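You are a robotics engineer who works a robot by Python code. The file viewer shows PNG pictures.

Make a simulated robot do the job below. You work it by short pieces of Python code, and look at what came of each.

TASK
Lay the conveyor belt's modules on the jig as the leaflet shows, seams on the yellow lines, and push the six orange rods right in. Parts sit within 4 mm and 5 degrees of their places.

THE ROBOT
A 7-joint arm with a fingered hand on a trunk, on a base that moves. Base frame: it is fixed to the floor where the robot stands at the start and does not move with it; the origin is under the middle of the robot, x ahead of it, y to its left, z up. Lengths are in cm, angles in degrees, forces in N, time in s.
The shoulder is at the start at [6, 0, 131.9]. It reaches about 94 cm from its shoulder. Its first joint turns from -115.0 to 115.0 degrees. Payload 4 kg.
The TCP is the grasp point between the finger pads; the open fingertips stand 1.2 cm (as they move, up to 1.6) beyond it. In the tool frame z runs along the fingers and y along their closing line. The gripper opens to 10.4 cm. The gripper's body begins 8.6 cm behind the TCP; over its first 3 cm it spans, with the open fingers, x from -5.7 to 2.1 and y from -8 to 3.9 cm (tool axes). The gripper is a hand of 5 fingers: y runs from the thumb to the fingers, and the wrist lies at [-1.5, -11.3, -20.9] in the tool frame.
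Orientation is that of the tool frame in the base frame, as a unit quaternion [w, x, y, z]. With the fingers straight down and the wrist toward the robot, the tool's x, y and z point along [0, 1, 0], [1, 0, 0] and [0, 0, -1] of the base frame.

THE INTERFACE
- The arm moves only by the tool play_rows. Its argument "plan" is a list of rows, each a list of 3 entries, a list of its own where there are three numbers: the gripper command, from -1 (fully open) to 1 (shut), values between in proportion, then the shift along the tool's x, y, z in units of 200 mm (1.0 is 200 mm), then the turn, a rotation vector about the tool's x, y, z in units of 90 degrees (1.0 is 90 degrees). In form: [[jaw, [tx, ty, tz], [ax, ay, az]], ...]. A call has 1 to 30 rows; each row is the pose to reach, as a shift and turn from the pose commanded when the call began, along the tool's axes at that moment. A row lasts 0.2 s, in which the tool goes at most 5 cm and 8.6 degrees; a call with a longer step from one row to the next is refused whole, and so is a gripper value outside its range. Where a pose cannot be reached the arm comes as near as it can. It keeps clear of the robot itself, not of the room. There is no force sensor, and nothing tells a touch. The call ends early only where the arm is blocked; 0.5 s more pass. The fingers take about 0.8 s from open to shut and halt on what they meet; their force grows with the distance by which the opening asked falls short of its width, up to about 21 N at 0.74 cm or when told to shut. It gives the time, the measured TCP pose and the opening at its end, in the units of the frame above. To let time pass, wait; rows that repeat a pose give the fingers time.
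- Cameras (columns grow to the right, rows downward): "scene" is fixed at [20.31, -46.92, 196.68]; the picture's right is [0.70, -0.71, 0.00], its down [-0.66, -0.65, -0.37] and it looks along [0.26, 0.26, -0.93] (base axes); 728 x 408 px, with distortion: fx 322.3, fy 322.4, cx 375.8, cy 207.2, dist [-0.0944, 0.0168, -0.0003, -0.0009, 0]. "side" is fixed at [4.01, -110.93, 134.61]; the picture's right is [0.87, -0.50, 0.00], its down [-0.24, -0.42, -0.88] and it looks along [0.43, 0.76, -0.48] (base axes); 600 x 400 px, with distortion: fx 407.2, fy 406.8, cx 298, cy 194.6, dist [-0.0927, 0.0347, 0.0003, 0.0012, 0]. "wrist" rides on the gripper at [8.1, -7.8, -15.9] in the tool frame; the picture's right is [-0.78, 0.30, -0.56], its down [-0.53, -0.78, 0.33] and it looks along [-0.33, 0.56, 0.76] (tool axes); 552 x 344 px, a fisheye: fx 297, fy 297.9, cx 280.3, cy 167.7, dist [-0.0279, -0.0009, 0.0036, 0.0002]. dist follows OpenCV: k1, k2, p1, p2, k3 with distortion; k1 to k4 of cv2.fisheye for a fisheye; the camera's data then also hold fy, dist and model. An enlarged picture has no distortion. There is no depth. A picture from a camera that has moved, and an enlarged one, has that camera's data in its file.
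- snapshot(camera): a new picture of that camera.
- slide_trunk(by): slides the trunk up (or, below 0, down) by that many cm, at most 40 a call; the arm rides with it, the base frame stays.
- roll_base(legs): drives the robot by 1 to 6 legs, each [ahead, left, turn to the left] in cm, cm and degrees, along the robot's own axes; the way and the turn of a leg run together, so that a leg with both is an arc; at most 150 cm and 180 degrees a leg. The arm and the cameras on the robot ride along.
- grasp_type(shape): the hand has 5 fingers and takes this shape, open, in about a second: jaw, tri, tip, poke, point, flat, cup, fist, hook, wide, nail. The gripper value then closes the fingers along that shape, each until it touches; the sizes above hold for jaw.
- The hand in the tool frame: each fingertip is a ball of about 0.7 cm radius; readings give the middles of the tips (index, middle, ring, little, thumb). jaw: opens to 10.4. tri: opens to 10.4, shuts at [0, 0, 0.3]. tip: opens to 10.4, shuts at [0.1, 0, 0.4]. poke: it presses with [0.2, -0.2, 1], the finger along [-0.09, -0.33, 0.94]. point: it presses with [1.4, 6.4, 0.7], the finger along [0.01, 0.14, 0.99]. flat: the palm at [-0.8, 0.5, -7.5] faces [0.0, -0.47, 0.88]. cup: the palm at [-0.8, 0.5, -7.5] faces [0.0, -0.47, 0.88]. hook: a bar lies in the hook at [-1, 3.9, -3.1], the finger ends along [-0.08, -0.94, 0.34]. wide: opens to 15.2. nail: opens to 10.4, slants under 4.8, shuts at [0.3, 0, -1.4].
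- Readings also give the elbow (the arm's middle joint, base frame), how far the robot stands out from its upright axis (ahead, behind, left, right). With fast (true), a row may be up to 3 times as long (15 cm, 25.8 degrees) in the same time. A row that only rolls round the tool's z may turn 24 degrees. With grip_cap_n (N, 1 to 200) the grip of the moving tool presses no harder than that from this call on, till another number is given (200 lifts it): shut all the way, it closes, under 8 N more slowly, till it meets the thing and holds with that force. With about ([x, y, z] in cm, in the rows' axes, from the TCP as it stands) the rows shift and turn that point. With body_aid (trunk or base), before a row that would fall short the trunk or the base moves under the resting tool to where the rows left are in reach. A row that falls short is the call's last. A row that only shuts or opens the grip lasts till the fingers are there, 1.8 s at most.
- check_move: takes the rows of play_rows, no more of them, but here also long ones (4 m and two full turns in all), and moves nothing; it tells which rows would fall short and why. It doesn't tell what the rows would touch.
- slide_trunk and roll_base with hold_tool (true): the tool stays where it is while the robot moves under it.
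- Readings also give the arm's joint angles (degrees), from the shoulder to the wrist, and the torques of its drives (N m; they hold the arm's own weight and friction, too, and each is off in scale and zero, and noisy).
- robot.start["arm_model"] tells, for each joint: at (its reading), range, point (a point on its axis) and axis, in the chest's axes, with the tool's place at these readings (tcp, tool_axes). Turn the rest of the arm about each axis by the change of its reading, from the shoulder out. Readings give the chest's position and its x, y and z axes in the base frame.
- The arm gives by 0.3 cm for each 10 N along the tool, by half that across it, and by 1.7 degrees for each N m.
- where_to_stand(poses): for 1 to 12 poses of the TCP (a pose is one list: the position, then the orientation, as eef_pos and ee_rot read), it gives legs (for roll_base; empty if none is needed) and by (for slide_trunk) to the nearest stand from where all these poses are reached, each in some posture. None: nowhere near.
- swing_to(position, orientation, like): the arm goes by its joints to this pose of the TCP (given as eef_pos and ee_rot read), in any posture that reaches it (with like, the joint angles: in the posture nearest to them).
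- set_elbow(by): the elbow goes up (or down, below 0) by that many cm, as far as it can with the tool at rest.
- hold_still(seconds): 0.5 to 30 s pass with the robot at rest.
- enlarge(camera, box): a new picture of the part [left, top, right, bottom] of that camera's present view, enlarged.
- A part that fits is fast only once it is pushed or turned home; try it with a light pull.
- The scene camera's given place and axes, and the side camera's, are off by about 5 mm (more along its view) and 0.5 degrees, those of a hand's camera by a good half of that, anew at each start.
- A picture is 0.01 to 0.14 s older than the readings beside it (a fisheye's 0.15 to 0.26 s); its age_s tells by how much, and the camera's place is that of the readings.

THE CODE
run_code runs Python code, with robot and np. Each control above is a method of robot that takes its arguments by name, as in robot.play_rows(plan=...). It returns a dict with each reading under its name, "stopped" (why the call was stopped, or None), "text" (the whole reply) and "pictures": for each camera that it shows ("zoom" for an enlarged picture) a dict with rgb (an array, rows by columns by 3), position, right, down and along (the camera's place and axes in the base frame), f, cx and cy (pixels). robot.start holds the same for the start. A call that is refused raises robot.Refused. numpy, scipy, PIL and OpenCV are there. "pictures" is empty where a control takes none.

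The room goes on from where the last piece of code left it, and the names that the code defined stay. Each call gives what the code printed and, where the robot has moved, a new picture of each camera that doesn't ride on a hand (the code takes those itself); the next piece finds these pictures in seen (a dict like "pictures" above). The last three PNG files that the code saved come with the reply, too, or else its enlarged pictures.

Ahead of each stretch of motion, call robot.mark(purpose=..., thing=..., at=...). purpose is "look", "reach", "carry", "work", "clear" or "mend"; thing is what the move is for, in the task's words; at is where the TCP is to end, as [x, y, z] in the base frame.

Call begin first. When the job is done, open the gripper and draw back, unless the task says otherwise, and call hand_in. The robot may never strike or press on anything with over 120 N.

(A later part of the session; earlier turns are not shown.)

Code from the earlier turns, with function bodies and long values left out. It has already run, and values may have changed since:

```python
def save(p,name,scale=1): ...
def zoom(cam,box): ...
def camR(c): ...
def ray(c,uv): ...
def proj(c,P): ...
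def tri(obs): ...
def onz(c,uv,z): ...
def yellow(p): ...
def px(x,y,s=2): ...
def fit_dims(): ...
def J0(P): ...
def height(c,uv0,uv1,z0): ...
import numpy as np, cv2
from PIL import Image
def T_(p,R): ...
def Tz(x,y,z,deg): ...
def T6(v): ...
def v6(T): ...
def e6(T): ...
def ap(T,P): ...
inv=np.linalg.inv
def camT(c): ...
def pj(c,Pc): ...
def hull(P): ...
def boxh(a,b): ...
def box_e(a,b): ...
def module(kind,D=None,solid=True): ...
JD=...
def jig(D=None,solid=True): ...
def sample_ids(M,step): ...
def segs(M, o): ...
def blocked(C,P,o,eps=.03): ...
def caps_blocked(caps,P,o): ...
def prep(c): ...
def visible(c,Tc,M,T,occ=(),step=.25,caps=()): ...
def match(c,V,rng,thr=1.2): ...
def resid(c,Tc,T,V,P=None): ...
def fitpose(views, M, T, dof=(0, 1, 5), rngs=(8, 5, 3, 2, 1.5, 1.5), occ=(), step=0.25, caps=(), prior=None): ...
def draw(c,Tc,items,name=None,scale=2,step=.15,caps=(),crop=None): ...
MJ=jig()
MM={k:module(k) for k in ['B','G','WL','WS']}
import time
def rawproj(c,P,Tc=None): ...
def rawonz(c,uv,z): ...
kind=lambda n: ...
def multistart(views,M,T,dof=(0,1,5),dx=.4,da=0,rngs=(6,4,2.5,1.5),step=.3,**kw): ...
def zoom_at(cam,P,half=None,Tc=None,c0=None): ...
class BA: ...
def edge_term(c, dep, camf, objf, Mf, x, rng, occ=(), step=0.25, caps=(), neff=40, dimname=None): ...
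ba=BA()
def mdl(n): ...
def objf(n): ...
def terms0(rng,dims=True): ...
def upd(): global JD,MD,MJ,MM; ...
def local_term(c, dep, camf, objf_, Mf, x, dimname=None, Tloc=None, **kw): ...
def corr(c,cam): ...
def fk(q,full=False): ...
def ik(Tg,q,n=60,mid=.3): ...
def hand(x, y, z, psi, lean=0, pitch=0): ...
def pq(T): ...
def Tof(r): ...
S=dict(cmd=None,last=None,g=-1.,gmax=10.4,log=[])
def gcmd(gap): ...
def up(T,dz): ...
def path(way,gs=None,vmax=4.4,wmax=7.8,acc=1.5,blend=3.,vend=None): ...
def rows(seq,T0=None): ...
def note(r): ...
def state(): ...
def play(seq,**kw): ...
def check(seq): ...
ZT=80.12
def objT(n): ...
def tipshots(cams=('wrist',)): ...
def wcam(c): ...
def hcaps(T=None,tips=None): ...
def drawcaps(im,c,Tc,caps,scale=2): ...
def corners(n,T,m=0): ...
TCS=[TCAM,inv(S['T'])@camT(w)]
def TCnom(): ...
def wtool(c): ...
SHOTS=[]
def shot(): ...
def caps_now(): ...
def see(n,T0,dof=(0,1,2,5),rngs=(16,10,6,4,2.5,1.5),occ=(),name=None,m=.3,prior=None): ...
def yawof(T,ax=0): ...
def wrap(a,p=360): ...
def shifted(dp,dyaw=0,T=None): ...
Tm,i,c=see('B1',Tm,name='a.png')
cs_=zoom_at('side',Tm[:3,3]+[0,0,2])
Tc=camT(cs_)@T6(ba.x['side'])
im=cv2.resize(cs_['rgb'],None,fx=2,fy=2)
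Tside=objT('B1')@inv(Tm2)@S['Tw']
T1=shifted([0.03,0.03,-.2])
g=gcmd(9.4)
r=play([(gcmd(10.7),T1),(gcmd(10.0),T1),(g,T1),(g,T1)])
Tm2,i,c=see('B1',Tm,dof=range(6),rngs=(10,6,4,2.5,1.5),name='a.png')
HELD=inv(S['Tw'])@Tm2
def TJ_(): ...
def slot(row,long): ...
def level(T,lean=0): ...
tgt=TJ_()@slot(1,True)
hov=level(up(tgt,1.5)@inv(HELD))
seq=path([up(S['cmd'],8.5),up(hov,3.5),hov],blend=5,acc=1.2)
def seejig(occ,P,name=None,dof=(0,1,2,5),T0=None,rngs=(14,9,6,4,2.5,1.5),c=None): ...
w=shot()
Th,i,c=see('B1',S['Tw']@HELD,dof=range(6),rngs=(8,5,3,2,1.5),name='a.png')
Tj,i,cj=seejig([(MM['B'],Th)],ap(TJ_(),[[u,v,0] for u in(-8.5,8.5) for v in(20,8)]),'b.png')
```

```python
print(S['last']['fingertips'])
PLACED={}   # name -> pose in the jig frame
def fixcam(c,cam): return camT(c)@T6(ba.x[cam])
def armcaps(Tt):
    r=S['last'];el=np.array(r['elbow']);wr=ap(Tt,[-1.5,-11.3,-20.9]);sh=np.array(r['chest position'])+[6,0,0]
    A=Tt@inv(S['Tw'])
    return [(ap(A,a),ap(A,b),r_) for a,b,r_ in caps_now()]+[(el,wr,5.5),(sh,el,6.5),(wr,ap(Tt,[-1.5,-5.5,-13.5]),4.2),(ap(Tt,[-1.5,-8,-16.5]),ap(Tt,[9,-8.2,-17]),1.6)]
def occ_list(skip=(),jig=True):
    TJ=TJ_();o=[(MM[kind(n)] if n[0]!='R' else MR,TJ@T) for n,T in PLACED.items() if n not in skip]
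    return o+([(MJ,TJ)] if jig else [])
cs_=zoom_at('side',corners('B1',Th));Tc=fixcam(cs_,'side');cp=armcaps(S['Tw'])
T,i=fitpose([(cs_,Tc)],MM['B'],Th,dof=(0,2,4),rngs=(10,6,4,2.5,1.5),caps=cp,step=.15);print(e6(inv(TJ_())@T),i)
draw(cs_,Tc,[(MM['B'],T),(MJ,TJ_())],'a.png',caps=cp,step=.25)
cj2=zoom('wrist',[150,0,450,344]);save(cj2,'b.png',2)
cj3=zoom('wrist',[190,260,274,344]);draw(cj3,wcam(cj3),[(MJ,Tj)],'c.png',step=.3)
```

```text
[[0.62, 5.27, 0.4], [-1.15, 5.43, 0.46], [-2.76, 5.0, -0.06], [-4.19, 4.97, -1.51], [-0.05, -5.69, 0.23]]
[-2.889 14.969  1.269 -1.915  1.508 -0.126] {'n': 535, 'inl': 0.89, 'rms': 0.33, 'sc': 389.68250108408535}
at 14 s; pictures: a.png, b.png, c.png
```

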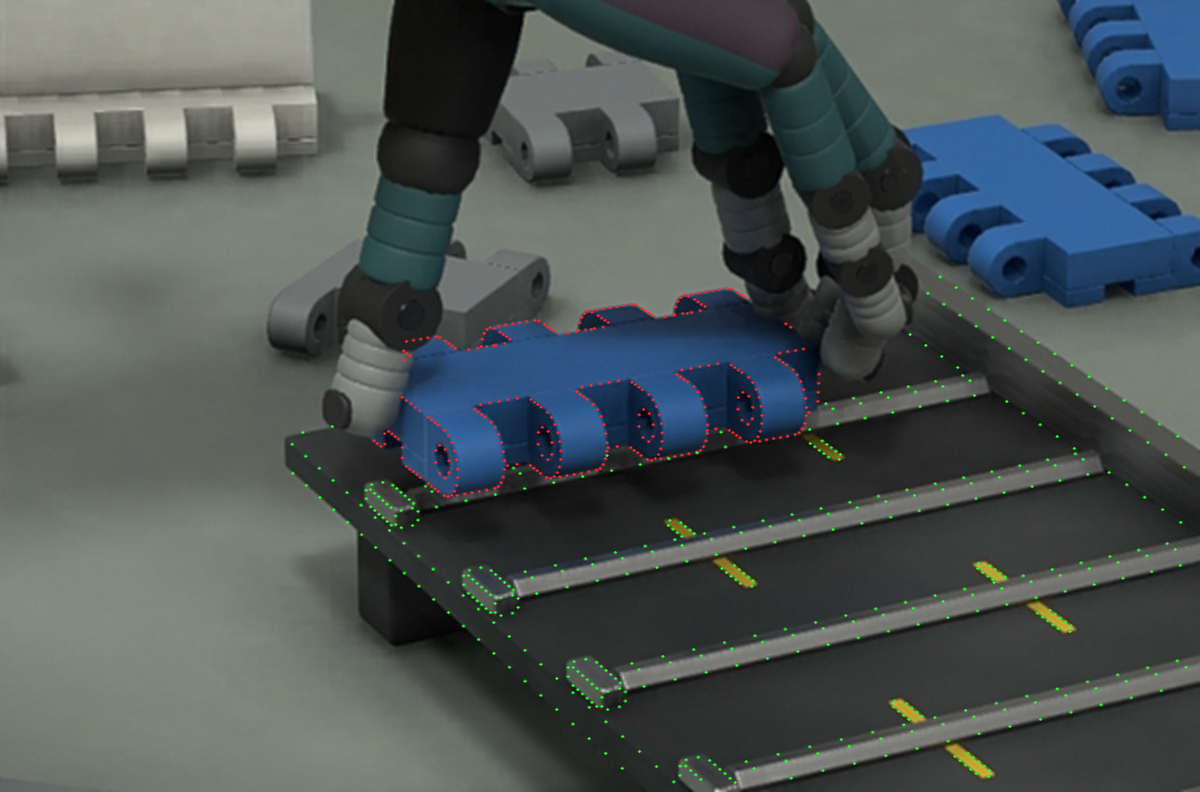

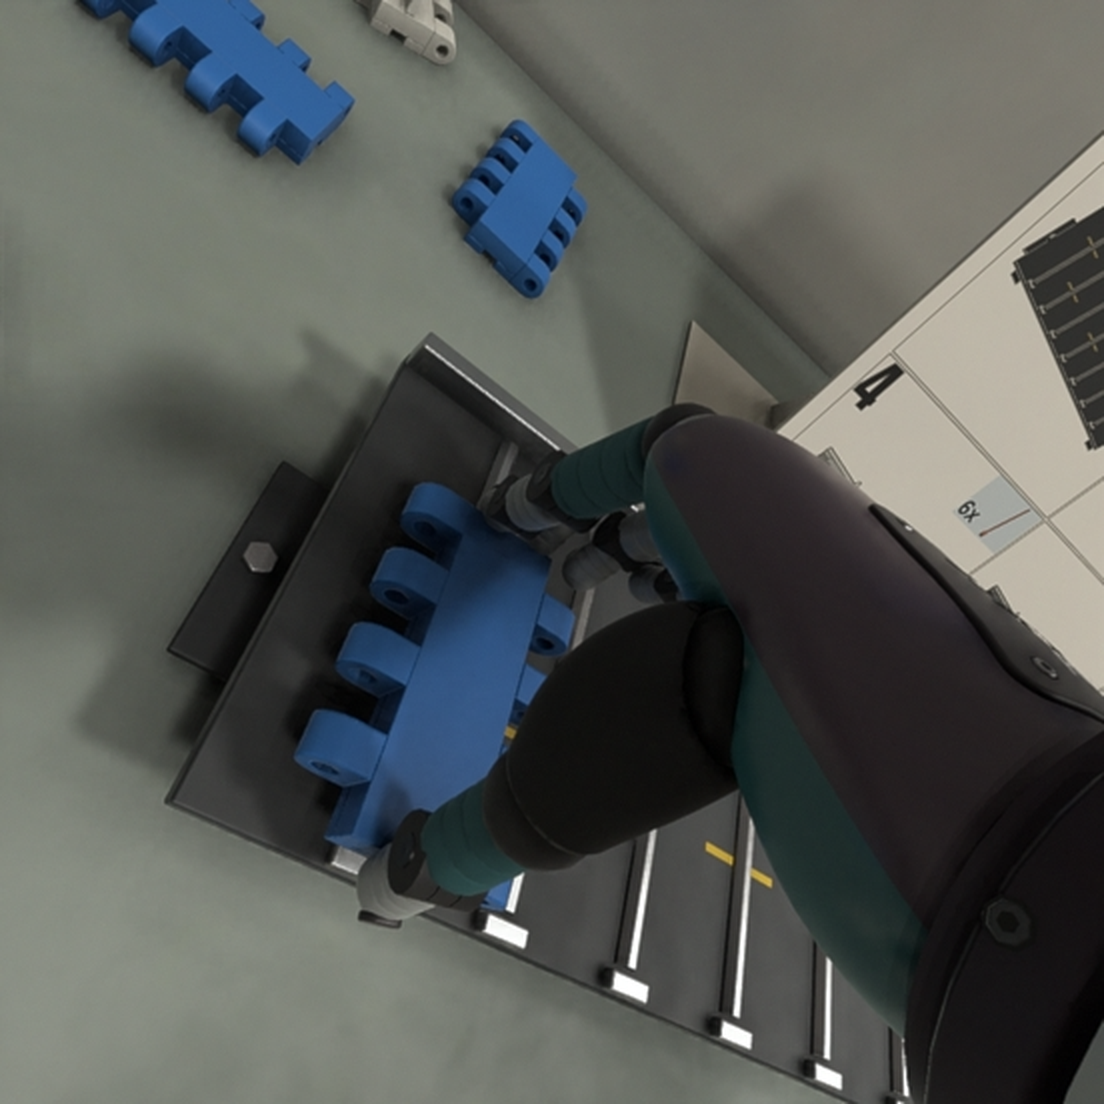

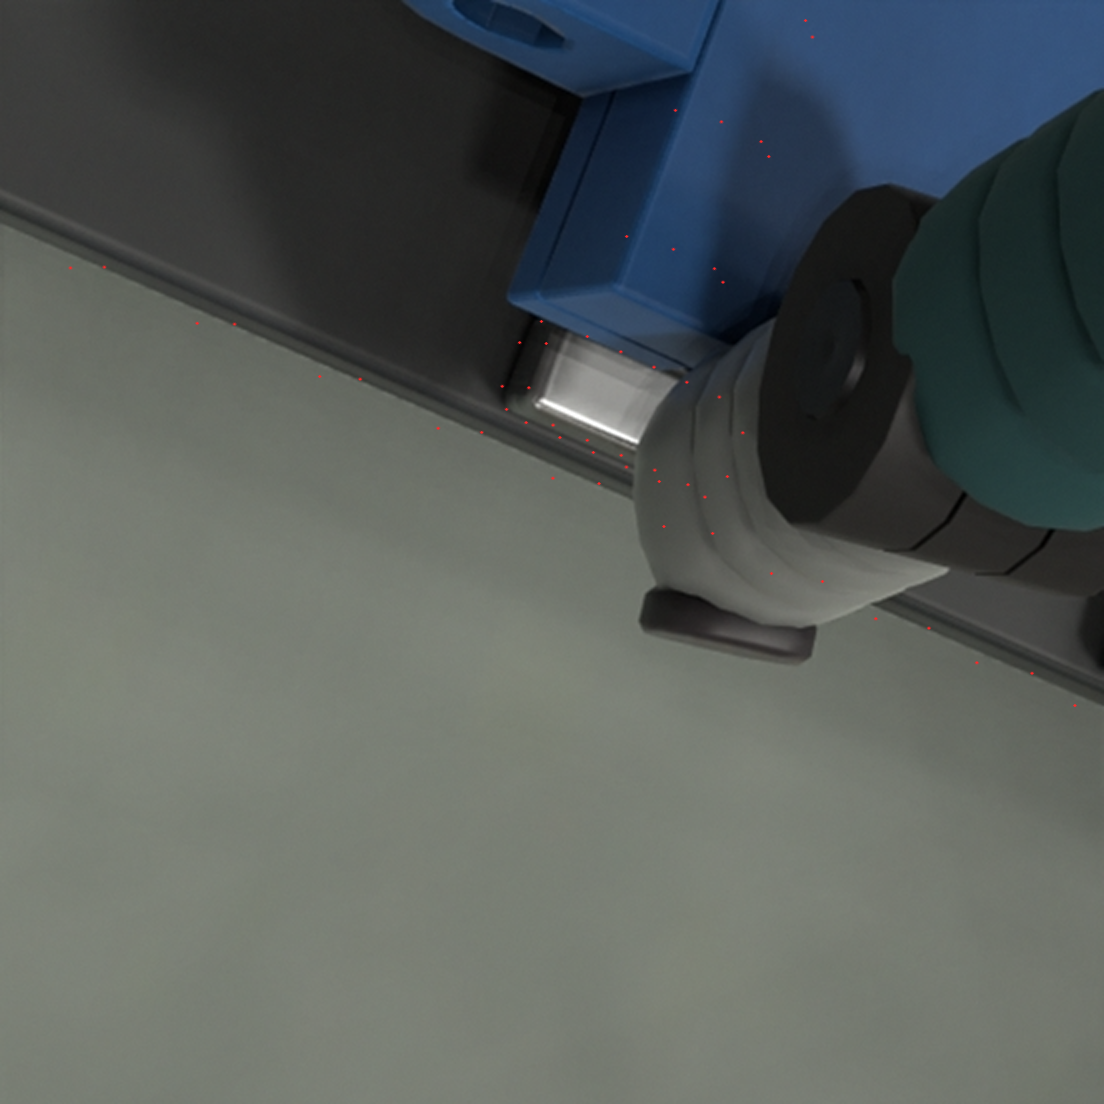

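```python
def jiglite(o):
    D=JD;E=[];uf=D['uf'];ub=uf+D['tf'];vd=D['vd'];un=-D['un'];td=D['td']
    z=-td+.05 if o[0]<un else -.03;E.append(([un,-vd,z],[un,vd,z]))
    for s in(1,-1):
        z=-td+.05 if s*o[1]>vd else -.03;E.append(([un,s*vd,z],[uf,s*vd,z]))
    E.append(([ub,-vd,D['hf']],[ub,vd,D['hf']]) if o[0]<ub else ([ub,-vd,-td],[ub,vd,-td]))
    for i in range(7):
        v=(3-i)*5.
        for s in(1,-1): E.append(([-7.3,v+s*D['rt']/2,D['rh']],[7.3,v+s*D['rt']/2,D['rh']]))
    return dict(E=np.concatenate([np.array(E,float),MJ['E'][-MJ['ny']:]]),S=[],C=MJ['C'])
def model(n): return MR if n[0]=='R' else MM[kind(n)]
def locate(n,T0,name=None,cams=('side','scene'),region=None,verbose=True,cwide=None,pts=None,objprior=(1,1,1,5,5,5)):
    """pose of thing n (held or lying) and of the tool in the jig frame; T0: guess in the wrist reading's frame"""
    w=S['w'];M=model(n);TJ=TJ_();cp=caps_now();pts=pts or (lambda T:corners(n,T,.3))
    c=zoom_at('wrist',pts(T0),Tc=wcam(w),c0=w);Tc=wcam(c)
    T1,i1=fitpose([(c,Tc)],M,T0,dof=range(6),rngs=(12,8,5,3,2,1.5),caps=cp,occ=occ_list([n]),prior=objprior)
    wide=[zoom('wrist',b) for b in (cwide or [[130,40,330,240],[150,170,324,344],[270,190,424,344]])]
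    fx=[(zoom_at(cam,pts(T1)),cam) for cam in cams];acp=armcaps(S['Tw'])
    b=BA();b.add('d',np.zeros(6),[.15,.15,.15,.12,.12,.12]);b.add('o',np.zeros(6),objprior)
    Cw=T_(S['Tw'][:3,3],np.eye(3));Dw=lambda x:Cw@T6(x['d'])@inv(Cw)
    camf=lambda x:Dw(x)@Tc;of=lambda x:Dw(x)@T1@T6(x['o'])
    ML=jiglite(ap(inv(TJ),Tc[:3,3]));oth=[(k,model(k),TJ@T) for k,T in PLACED.items() if k!=n]
    def mkterms(rw,rf):
        To=of(b.x);cpw=[(ap(Dw(b.x),p),ap(Dw(b.x),q),r) for p,q,r in cp];oc=[(m,T) for k,m,T in oth]
        tt=[('held',edge_term(c,['d','o'],camf,of,lambda x,s:M,b.x,1.5,oc+[(MJ,TJ)],.2,cpw))]
        for cw in wide:
            tt.append(('jig',edge_term(cw,['d'],camf,lambda x:TJ,lambda x,s:ML,b.x,rw,oc+[(M,To)],.12,cpw,neff=15)))
            for k,m,T in oth:
                if np.linalg.norm(T[:3,3]-To[:3,3])<12 and k[0]!='R':
                    tt.append((k,edge_term(cw,['d'],camf,lambda x,T=T:T,lambda x,s,m=m:m,b.x,rw,[(m2,T2) for k2,m2,T2 in oth if k2!=k and np.linalg.norm(T2[:3,3]-T[:3,3])<12]+[(M,To),(MJ,TJ)],.3,cpw,neff=12)))
        for cf,cam in fx:
            tt.append((cam,edge_term(cf,['d','o'],lambda x,T=fixcam(cf,cam):T,of,lambda x,s:M,b.x,rf,oc+[(MJ,TJ)],.2,acp,neff=25)))
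        return tt
    for rw,rf in[(9,6),(6,4),(4,3),(3,2),(2,1.5),(1.5,1.5)]:
        tt=mkterms(rw,rf);b.solve([t for _,t in tt],2)
    To=of(b.x);Tt=Dw(b.x)@S['Tw']
    if verbose:
        print(' fit',i1,'d',b.x['d'],'o',b.x['o'],[(k,len(t[1](b.x)),round(float((np.abs(t[1](b.x))<.8).mean()),2)) for k,t in tt if len(t[1](b.x))>8])
        print(' ',n,'in jig',e6(inv(TJ)@To),'| in tool',e6(inv(Tt)@To),'| tool-cmd',Tt[:3,3]-S['cmd'][:3,3])
    if name:
        cpw=[(ap(Dw(b.x),p),ap(Dw(b.x),q),r) for p,q,r in cp];it=[(M,To),(ML,TJ)]+[(m,T) for k,m,T in oth if np.linalg.norm(T[:3,3]-To[:3,3])<12]
        draw(c,camf(b.x),it,'a.png',caps=cpw,step=.2)
        ims=[draw(cf,fixcam(cf,cam),[(M,To)]+[(dict(E=m['E'][:1]*0+[[0,0,-99],[0,0,-98]],S=[],C=m['C']),T) for k,m,T in oth],caps=acp,step=.25) for cf,cam in fx]
        for im,nm in zip(ims,['b.png','c.png']): Image.fromarray(im).save(nm)
    SHOTS[-1]['loc']=(n,To,Tt)
    return To,Tt
t0=time.time();To,Tt=locate('B1',Th,name=True);print(time.time()-t0)
```

```text
fit {'n': 282, 'inl': 0.85, 'rms': 0.34, 'sc': 199.4389543605638} d [-0.176 -0.005 -0.013 -0.108 -0.172  0.01 ] o [ 0.01  -0.004 -0.015  0.134 -0.245  0.058] [('held', 320, 0.82), ('jig', 77, 0.71), ('jig', 65, 0.94), ('jig', 361, 0.53), ('side', 384, 0.9), ('scene', 224, 0.91)]
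  B1 in jig [-2.896 14.947  1.278 -1.805  1.651 -0.057] | in tool [ -0.314  -0.01    1.725 178.425  -1.68   89.72 ] | tool-cmd [-0.153  0.023  0.075]
12.610652923583984
at 14 s; pictures: a.png, b.png, c.png
```

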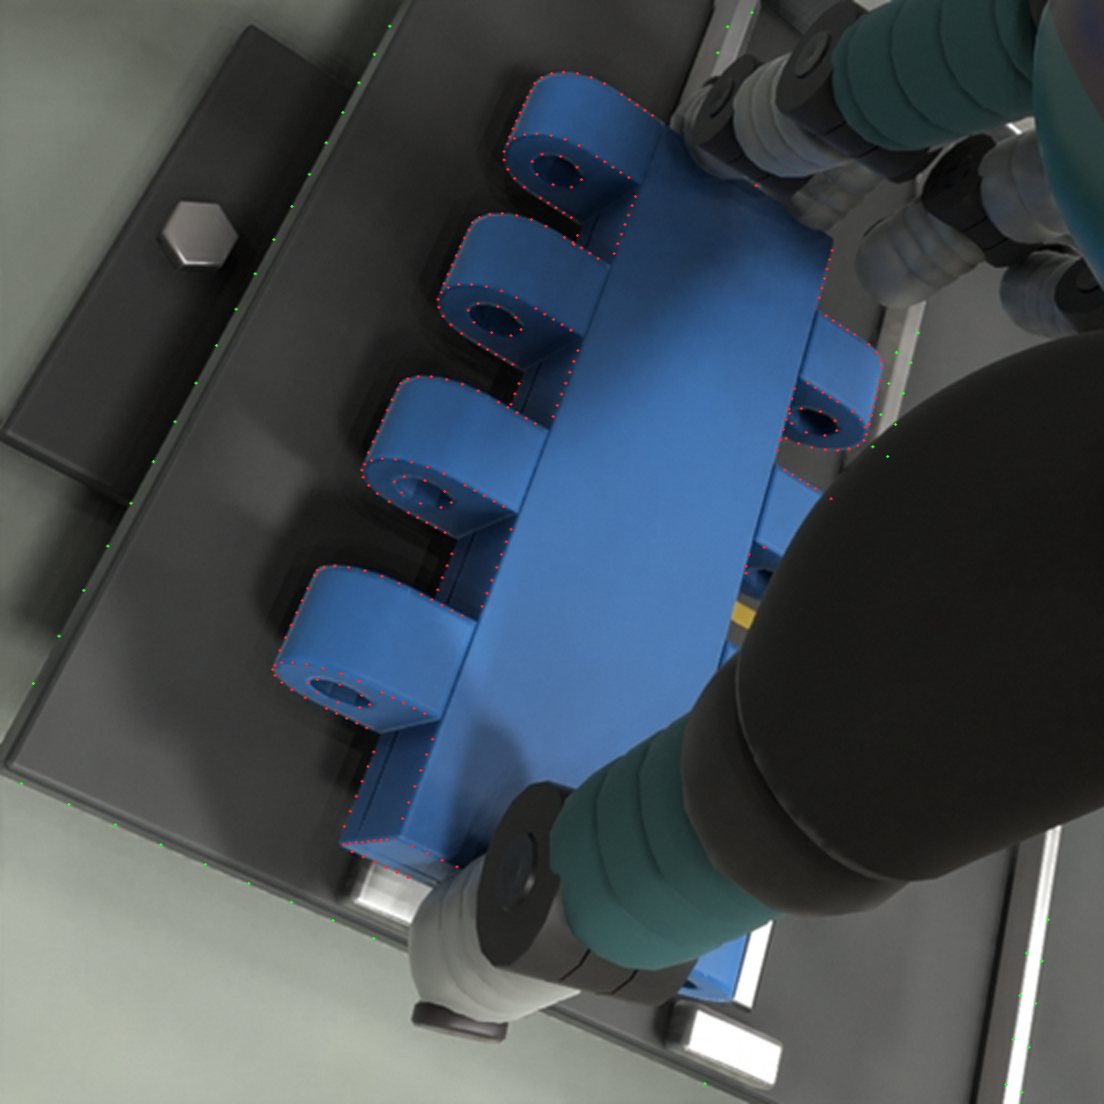

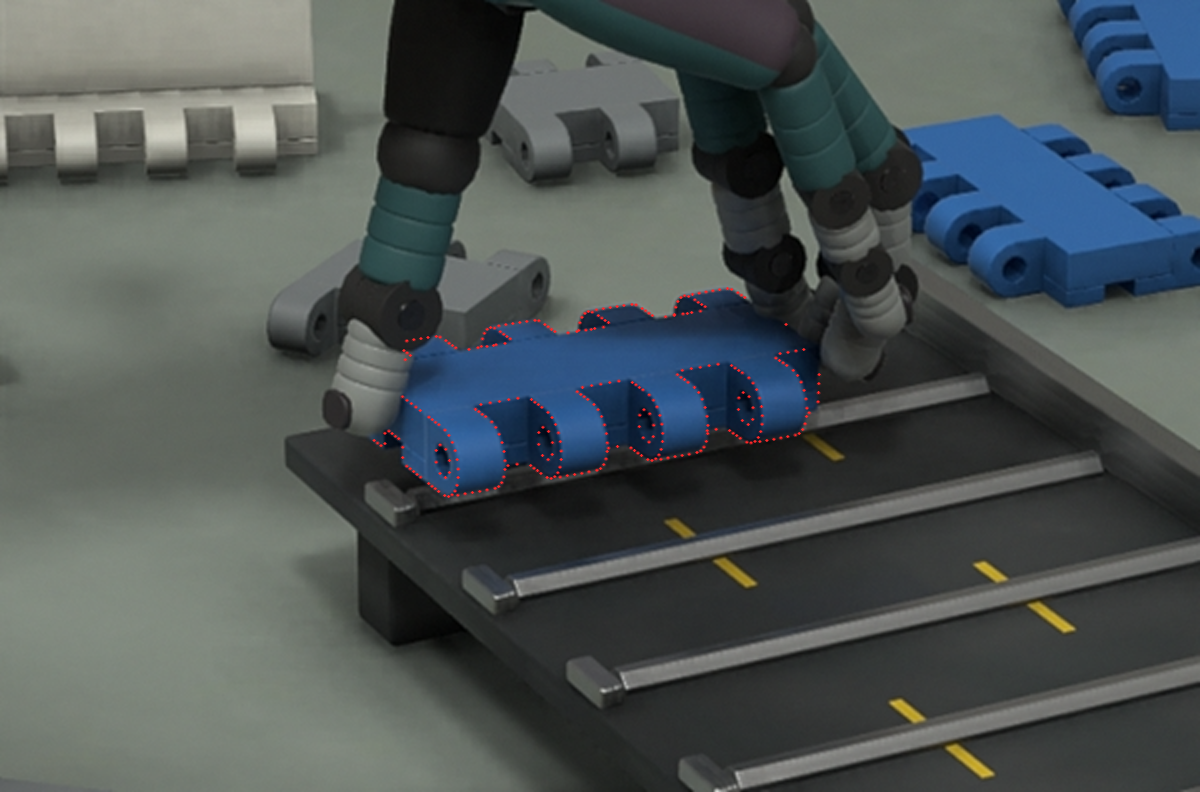

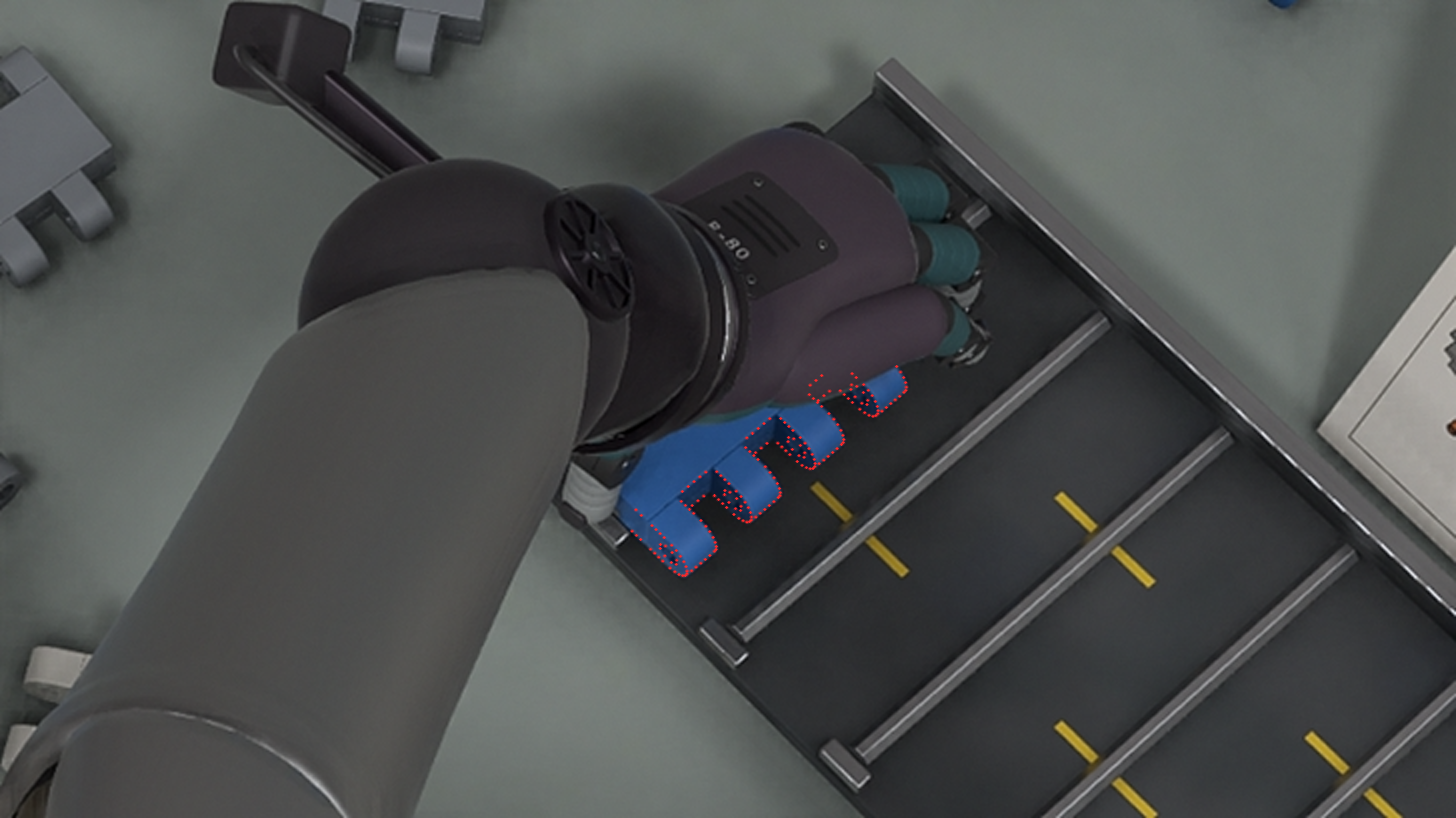

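```python
def cmd_for(To,Tt,Tg):
    # command that takes the held thing from To to Tg (true frame)
    return S['cmd']@inv(Tt)@Tg@inv(To)@Tt
tgt=TJ_()@slot(1,True);HELD=inv(Tt)@To
play(path([cmd_for(To,Tt,up(tgt,.75)),cmd_for(To,Tt,up(tgt,.03))],acc=.3,blend=.3))
shot();To,Tt=locate('B1',S['Tw']@HELD,name=True);print(S['last']['fingertips'])
```

```text
t 15.5 stop None pos [61.03, -15.42, 86.37] err [-0.029  0.039  0.095] [-0.127  0.408 -0.182] gap 9.77 q [58.7, 96.7, 53.9, 83.1, 42.2, -25.5, -112.0] chest [0.29, -0.08, 131.89]
 fit {'n': 265, 'inl': 0.84, 'rms': 0.35, 'sc': 181.59152290799904} d [-0.206  0.032  0.141  0.092 -0.09  -0.096] o [ 0.018 -0.012 -0.024 -0.068 -0.006  0.082] [('held', 321, 0.82), ('jig', 56, 0.89), ('jig', 54, 0.96), ('jig', 286, 0.39), ('side', 376, 0.88), ('scene', 173, 0.81)]
  B1 in jig [-2.321 15.02   0.105 -0.247 -0.643  0.04 ] | in tool [ -0.357   0.155   1.767 177.991  -0.653  89.584] | tool-cmd [-0.124  0.073  0.191]
[[0.63, 5.58, 0.4], [-1.15, 5.56, 0.37], [-2.76, 5.0, -0.06], [-4.19, 4.97, -1.51], [-0.01, -5.57, 0.34]]
at 16 s; pictures: scene, side, a.png, b.png, c.png
```

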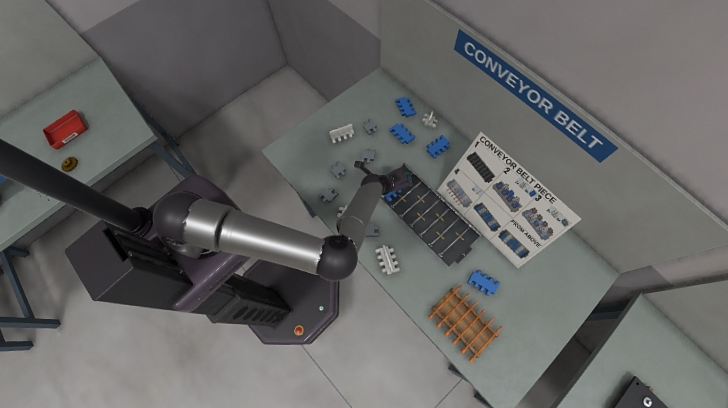

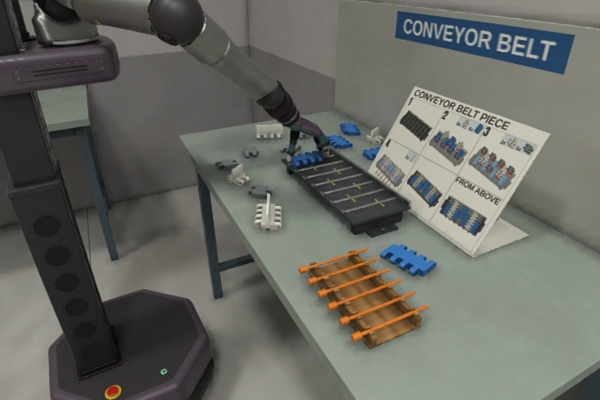

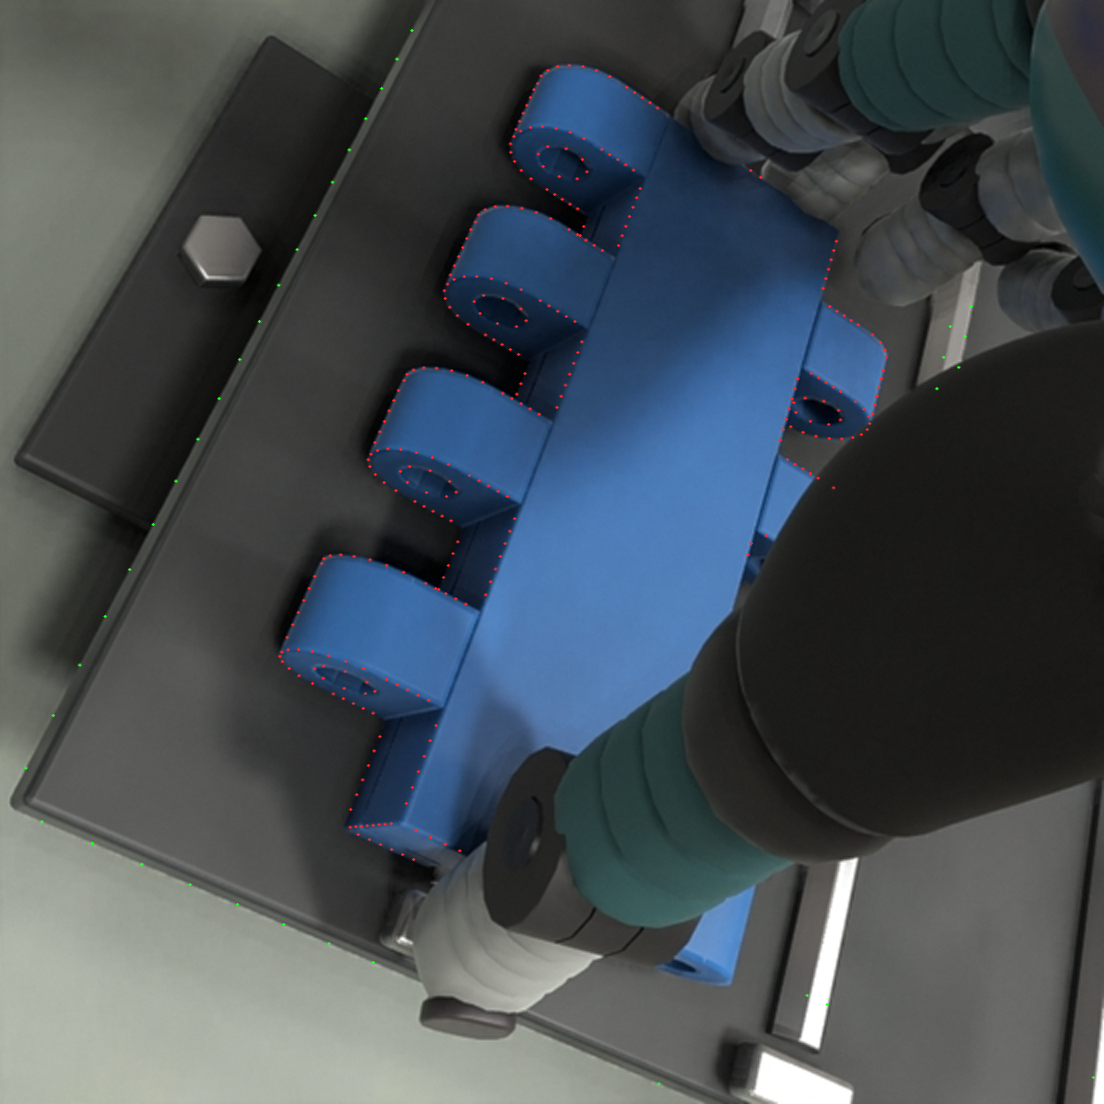

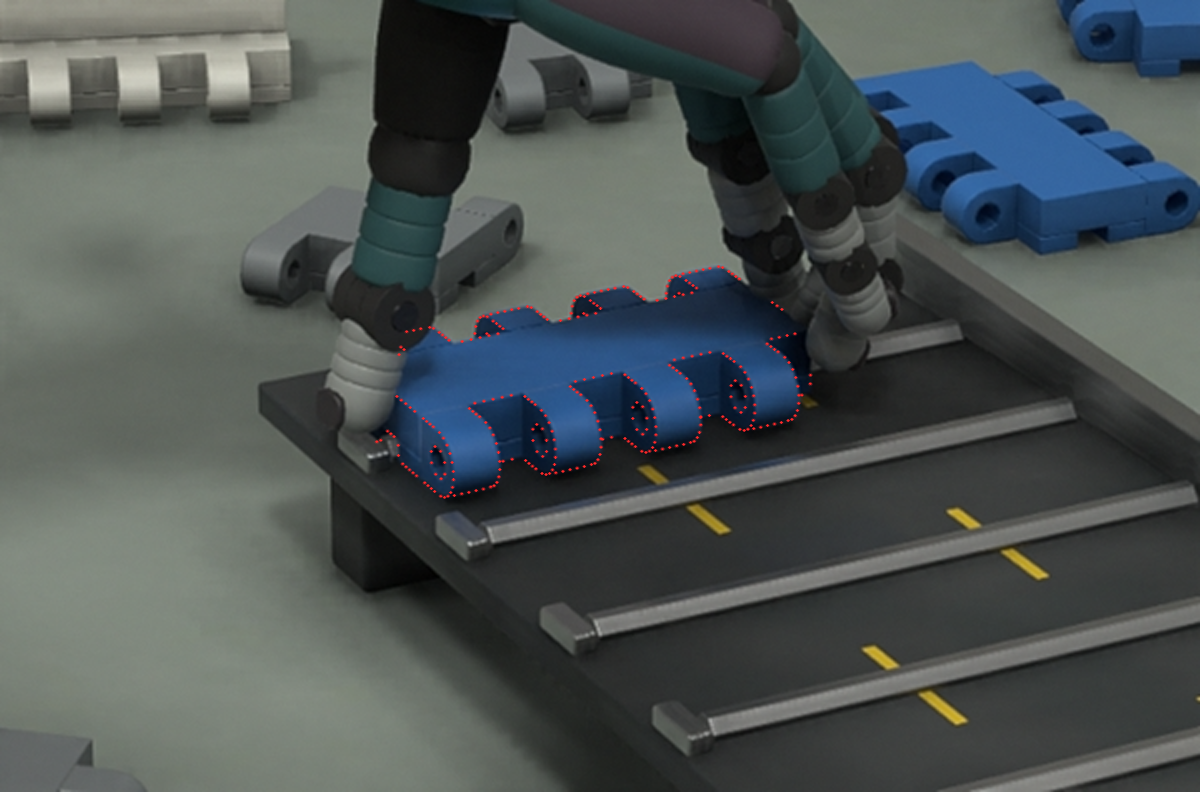

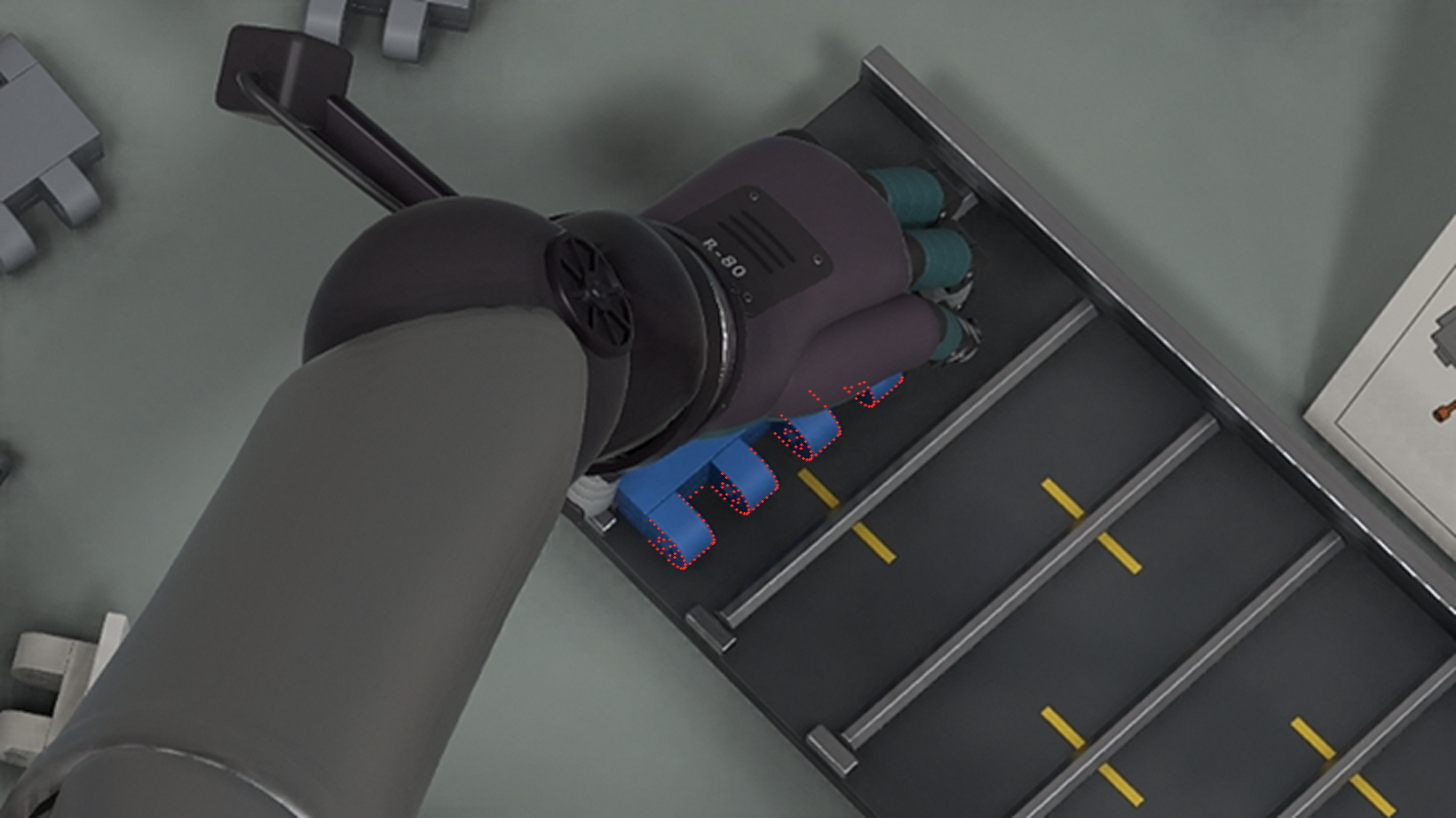

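```python
U=TJ_()[:3,0];Vv=TJ_()[:3,1]
T1=shifted(-.19*U+[0,0,-.12]);HELD=inv(Tt)@To
play([(S['g'],T1),(S['g'],T1)])
shot();To,Tt=locate('B1',S['Tw']@HELD,cams=('side',));print(S['last']['fingertips'])
```

```text
t 16.6 stop None pos [60.85, -15.36, 86.12] err [-0.019  0.088 -0.035] [ 0.038  0.404 -0.263] gap 9.62 q [59.0, 96.8, 53.9, 83.4, 41.7, -25.7, -111.7] chest [0.29, -0.09, 131.89]
 fit {'n': 250, 'inl': 0.81, 'rms': 0.33, 'sc': 171.79664192973144} d [-0.171 -0.055  0.098 -0.037 -0.32   0.002] o [-0.008  0.006  0.     0.27   0.014 -0.058] [('held', 327, 0.79), ('jig', 56, 0.89), ('jig', 49, 0.96), ('jig', 281, 0.42), ('side', 373, 0.87)]
  B1 in jig [-2.518 15.032  0.037 -0.021 -0.121 -0.07 ] | in tool [ -0.362   0.152   1.721 178.295  -1.311  89.709] | tool-cmd [-0.13   0.094  0.196]
[[0.63, 5.58, 0.4], [-1.15, 5.56, 0.37], [-2.76, 5.0, -0.06], [-4.19, 4.97, -1.51], [-0.15, -5.59, 0.29]]
at 17 s; pictures: scene, side, 140_zoom.png, 141_zoom.png, 142_zoom.png
```

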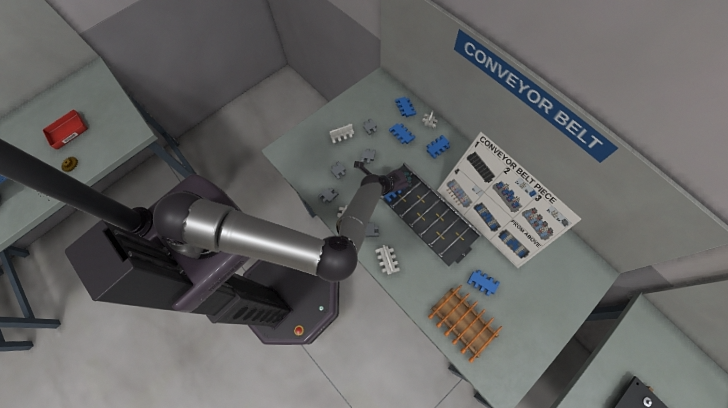

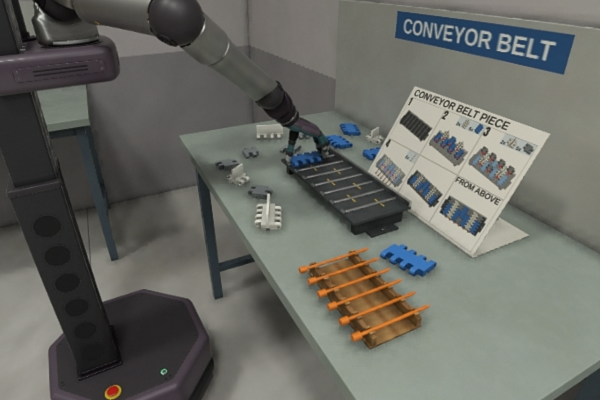

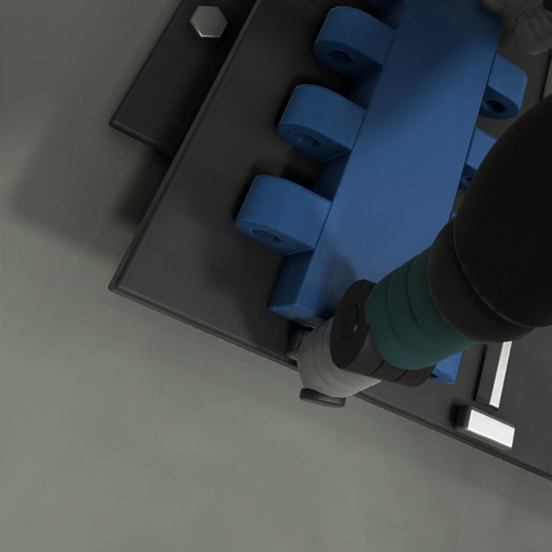

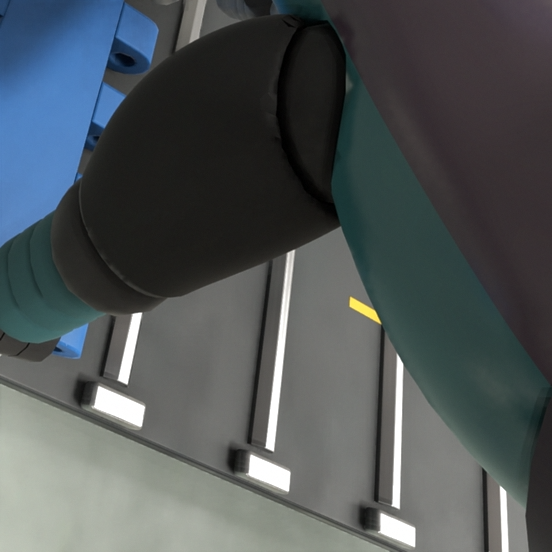

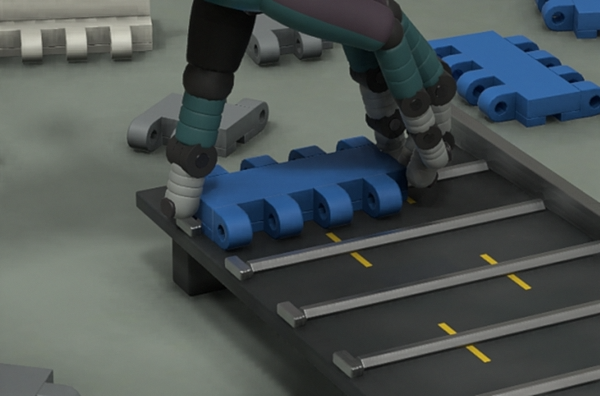

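```python
def blank(): Image.fromarray(np.zeros((2,2,3),np.uint8)).save('a.png')
def release_seq(gap,n=3):
    return [(S['g']+(gcmd(gap)-S['g'])*(k+1)/n,S['cmd'].copy()) for k in range(n)]
def with_g(g,fn):
    g0=S['g'];S['g']=g;o=fn();S['g']=g0;return o
PLACED['B1']=inv(TJ_())@To
e=e6(objT('WL2'));hov=hand(e[0],e[1],ZT+3.2+4.5,e[5]-90)
robot.mark(purpose='clear',thing='long blue module in row 1',at=[float(v) for v in up(S['cmd'],5)[:3,3]])
play(release_seq(11.3))
robot.mark(purpose='reach',thing='long white module for row 2',at=[float(e[0]),float(e[1]),ZT+3.2])
seq=path([up(S['cmd'],6),up(hov,3),hov],blend=4);play(seq)
r=robot.grasp_type(shape='tri');note(r);S['gmax']=10.4;S['g']=-1.;print(r['text'])
w=shot();save(w,'a.png',2)
save(zoom_at('side',ap(S['T'],[[0,0,4],[0,-8,-14],[0,8,0]])),'b.png',2)
def check_placed(names,show=None):
    TJ=TJ_();acp=armcaps(S['Tw']);out={}
    for n in names:
        T0=TJ@PLACED[n];vs=[]
        for cam in('side','scene'):
            c=zoom_at(cam,corners(n,T0));vs.append((c,fixcam(c,cam)))
        oc=[(m,T) for m,T in occ_list([n]) if m is MJ or np.linalg.norm(T[:3,3]-T0[:3,3])<12]
        T,i=fitpose(vs,MM[kind(n)],T0,dof=range(6),rngs=(6,4,2.5,1.5,1.5),occ=oc,caps=acp,step=.2,prior=[.5,.5,.5,3,3,3]);out[n]=inv(TJ)@T;print(n,e6(out[n]),i)
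    return out
PLACED.update(check_placed(['B1']))
```

```text
t 17.9 stop None pos [60.89, -15.32, 86.13] err [ 0.021  0.128 -0.025] [ 0.035  0.403 -0.18 ] gap 11.17 q [58.9, 96.9, 53.9, 83.3, 41.6, -25.6, -111.7] chest [0.28, -0.06, 131.89]
t 20.7 stop None pos [40.23, -32.7, 87.86] err [0.045 0.018 0.04 ] [ 0.059 -0.098 -0.034] gap 11.18 q [96.0, 92.5, 50.4, 103.3, 28.1, -32.1, -102.0] chest [0.07, -0.06, 131.63]
t: 21.6
eef_pos: [40.19, -32.68, 87.88]
ee_rot: [0.0, 0.857, 0.515, 0.0]
finger_gap: 9.71
shape: tri
fingertips: [[0.87, 5.75, 0.18], [-0.9, 5.92, 0.48], [-2.58, -0.61, -4.95], [-3.65, -0.92, -5.57], [-0.06, -5.83, 0.2]]
joint angles: [96.1, 92.5, 50.4, 103.4, 28.1, -32.1, -102.0]
joint torques: [-0.41, -17.69, 6.96, 0.91, -0.24, 0.25, -0.22]
elbow: [2.36, -34.77, 130.07]
trunk travel left (down, up): [-89.9, 9.1]
robot x, y, heading: [-0.15, 0.17, 0.1]
stands out: [46.8, 27.6, 27.6, 41.2]
chest position: [0.07, -0.06, 131.63]
chest axes: [[1.0, 0.0, -0.0004], [0.0, 1.0, 0.0011], [0.0004, -0.0011, 1.0]]
B1 [-2.533 15.041  0.032  0.136 -0.051  0.027] {'n': 943, 'inl': 0.9, 'rms': 0.26, 'sc': 731.240616254981}
at 23 s; pictures: scene, side, a.png, b.png
```

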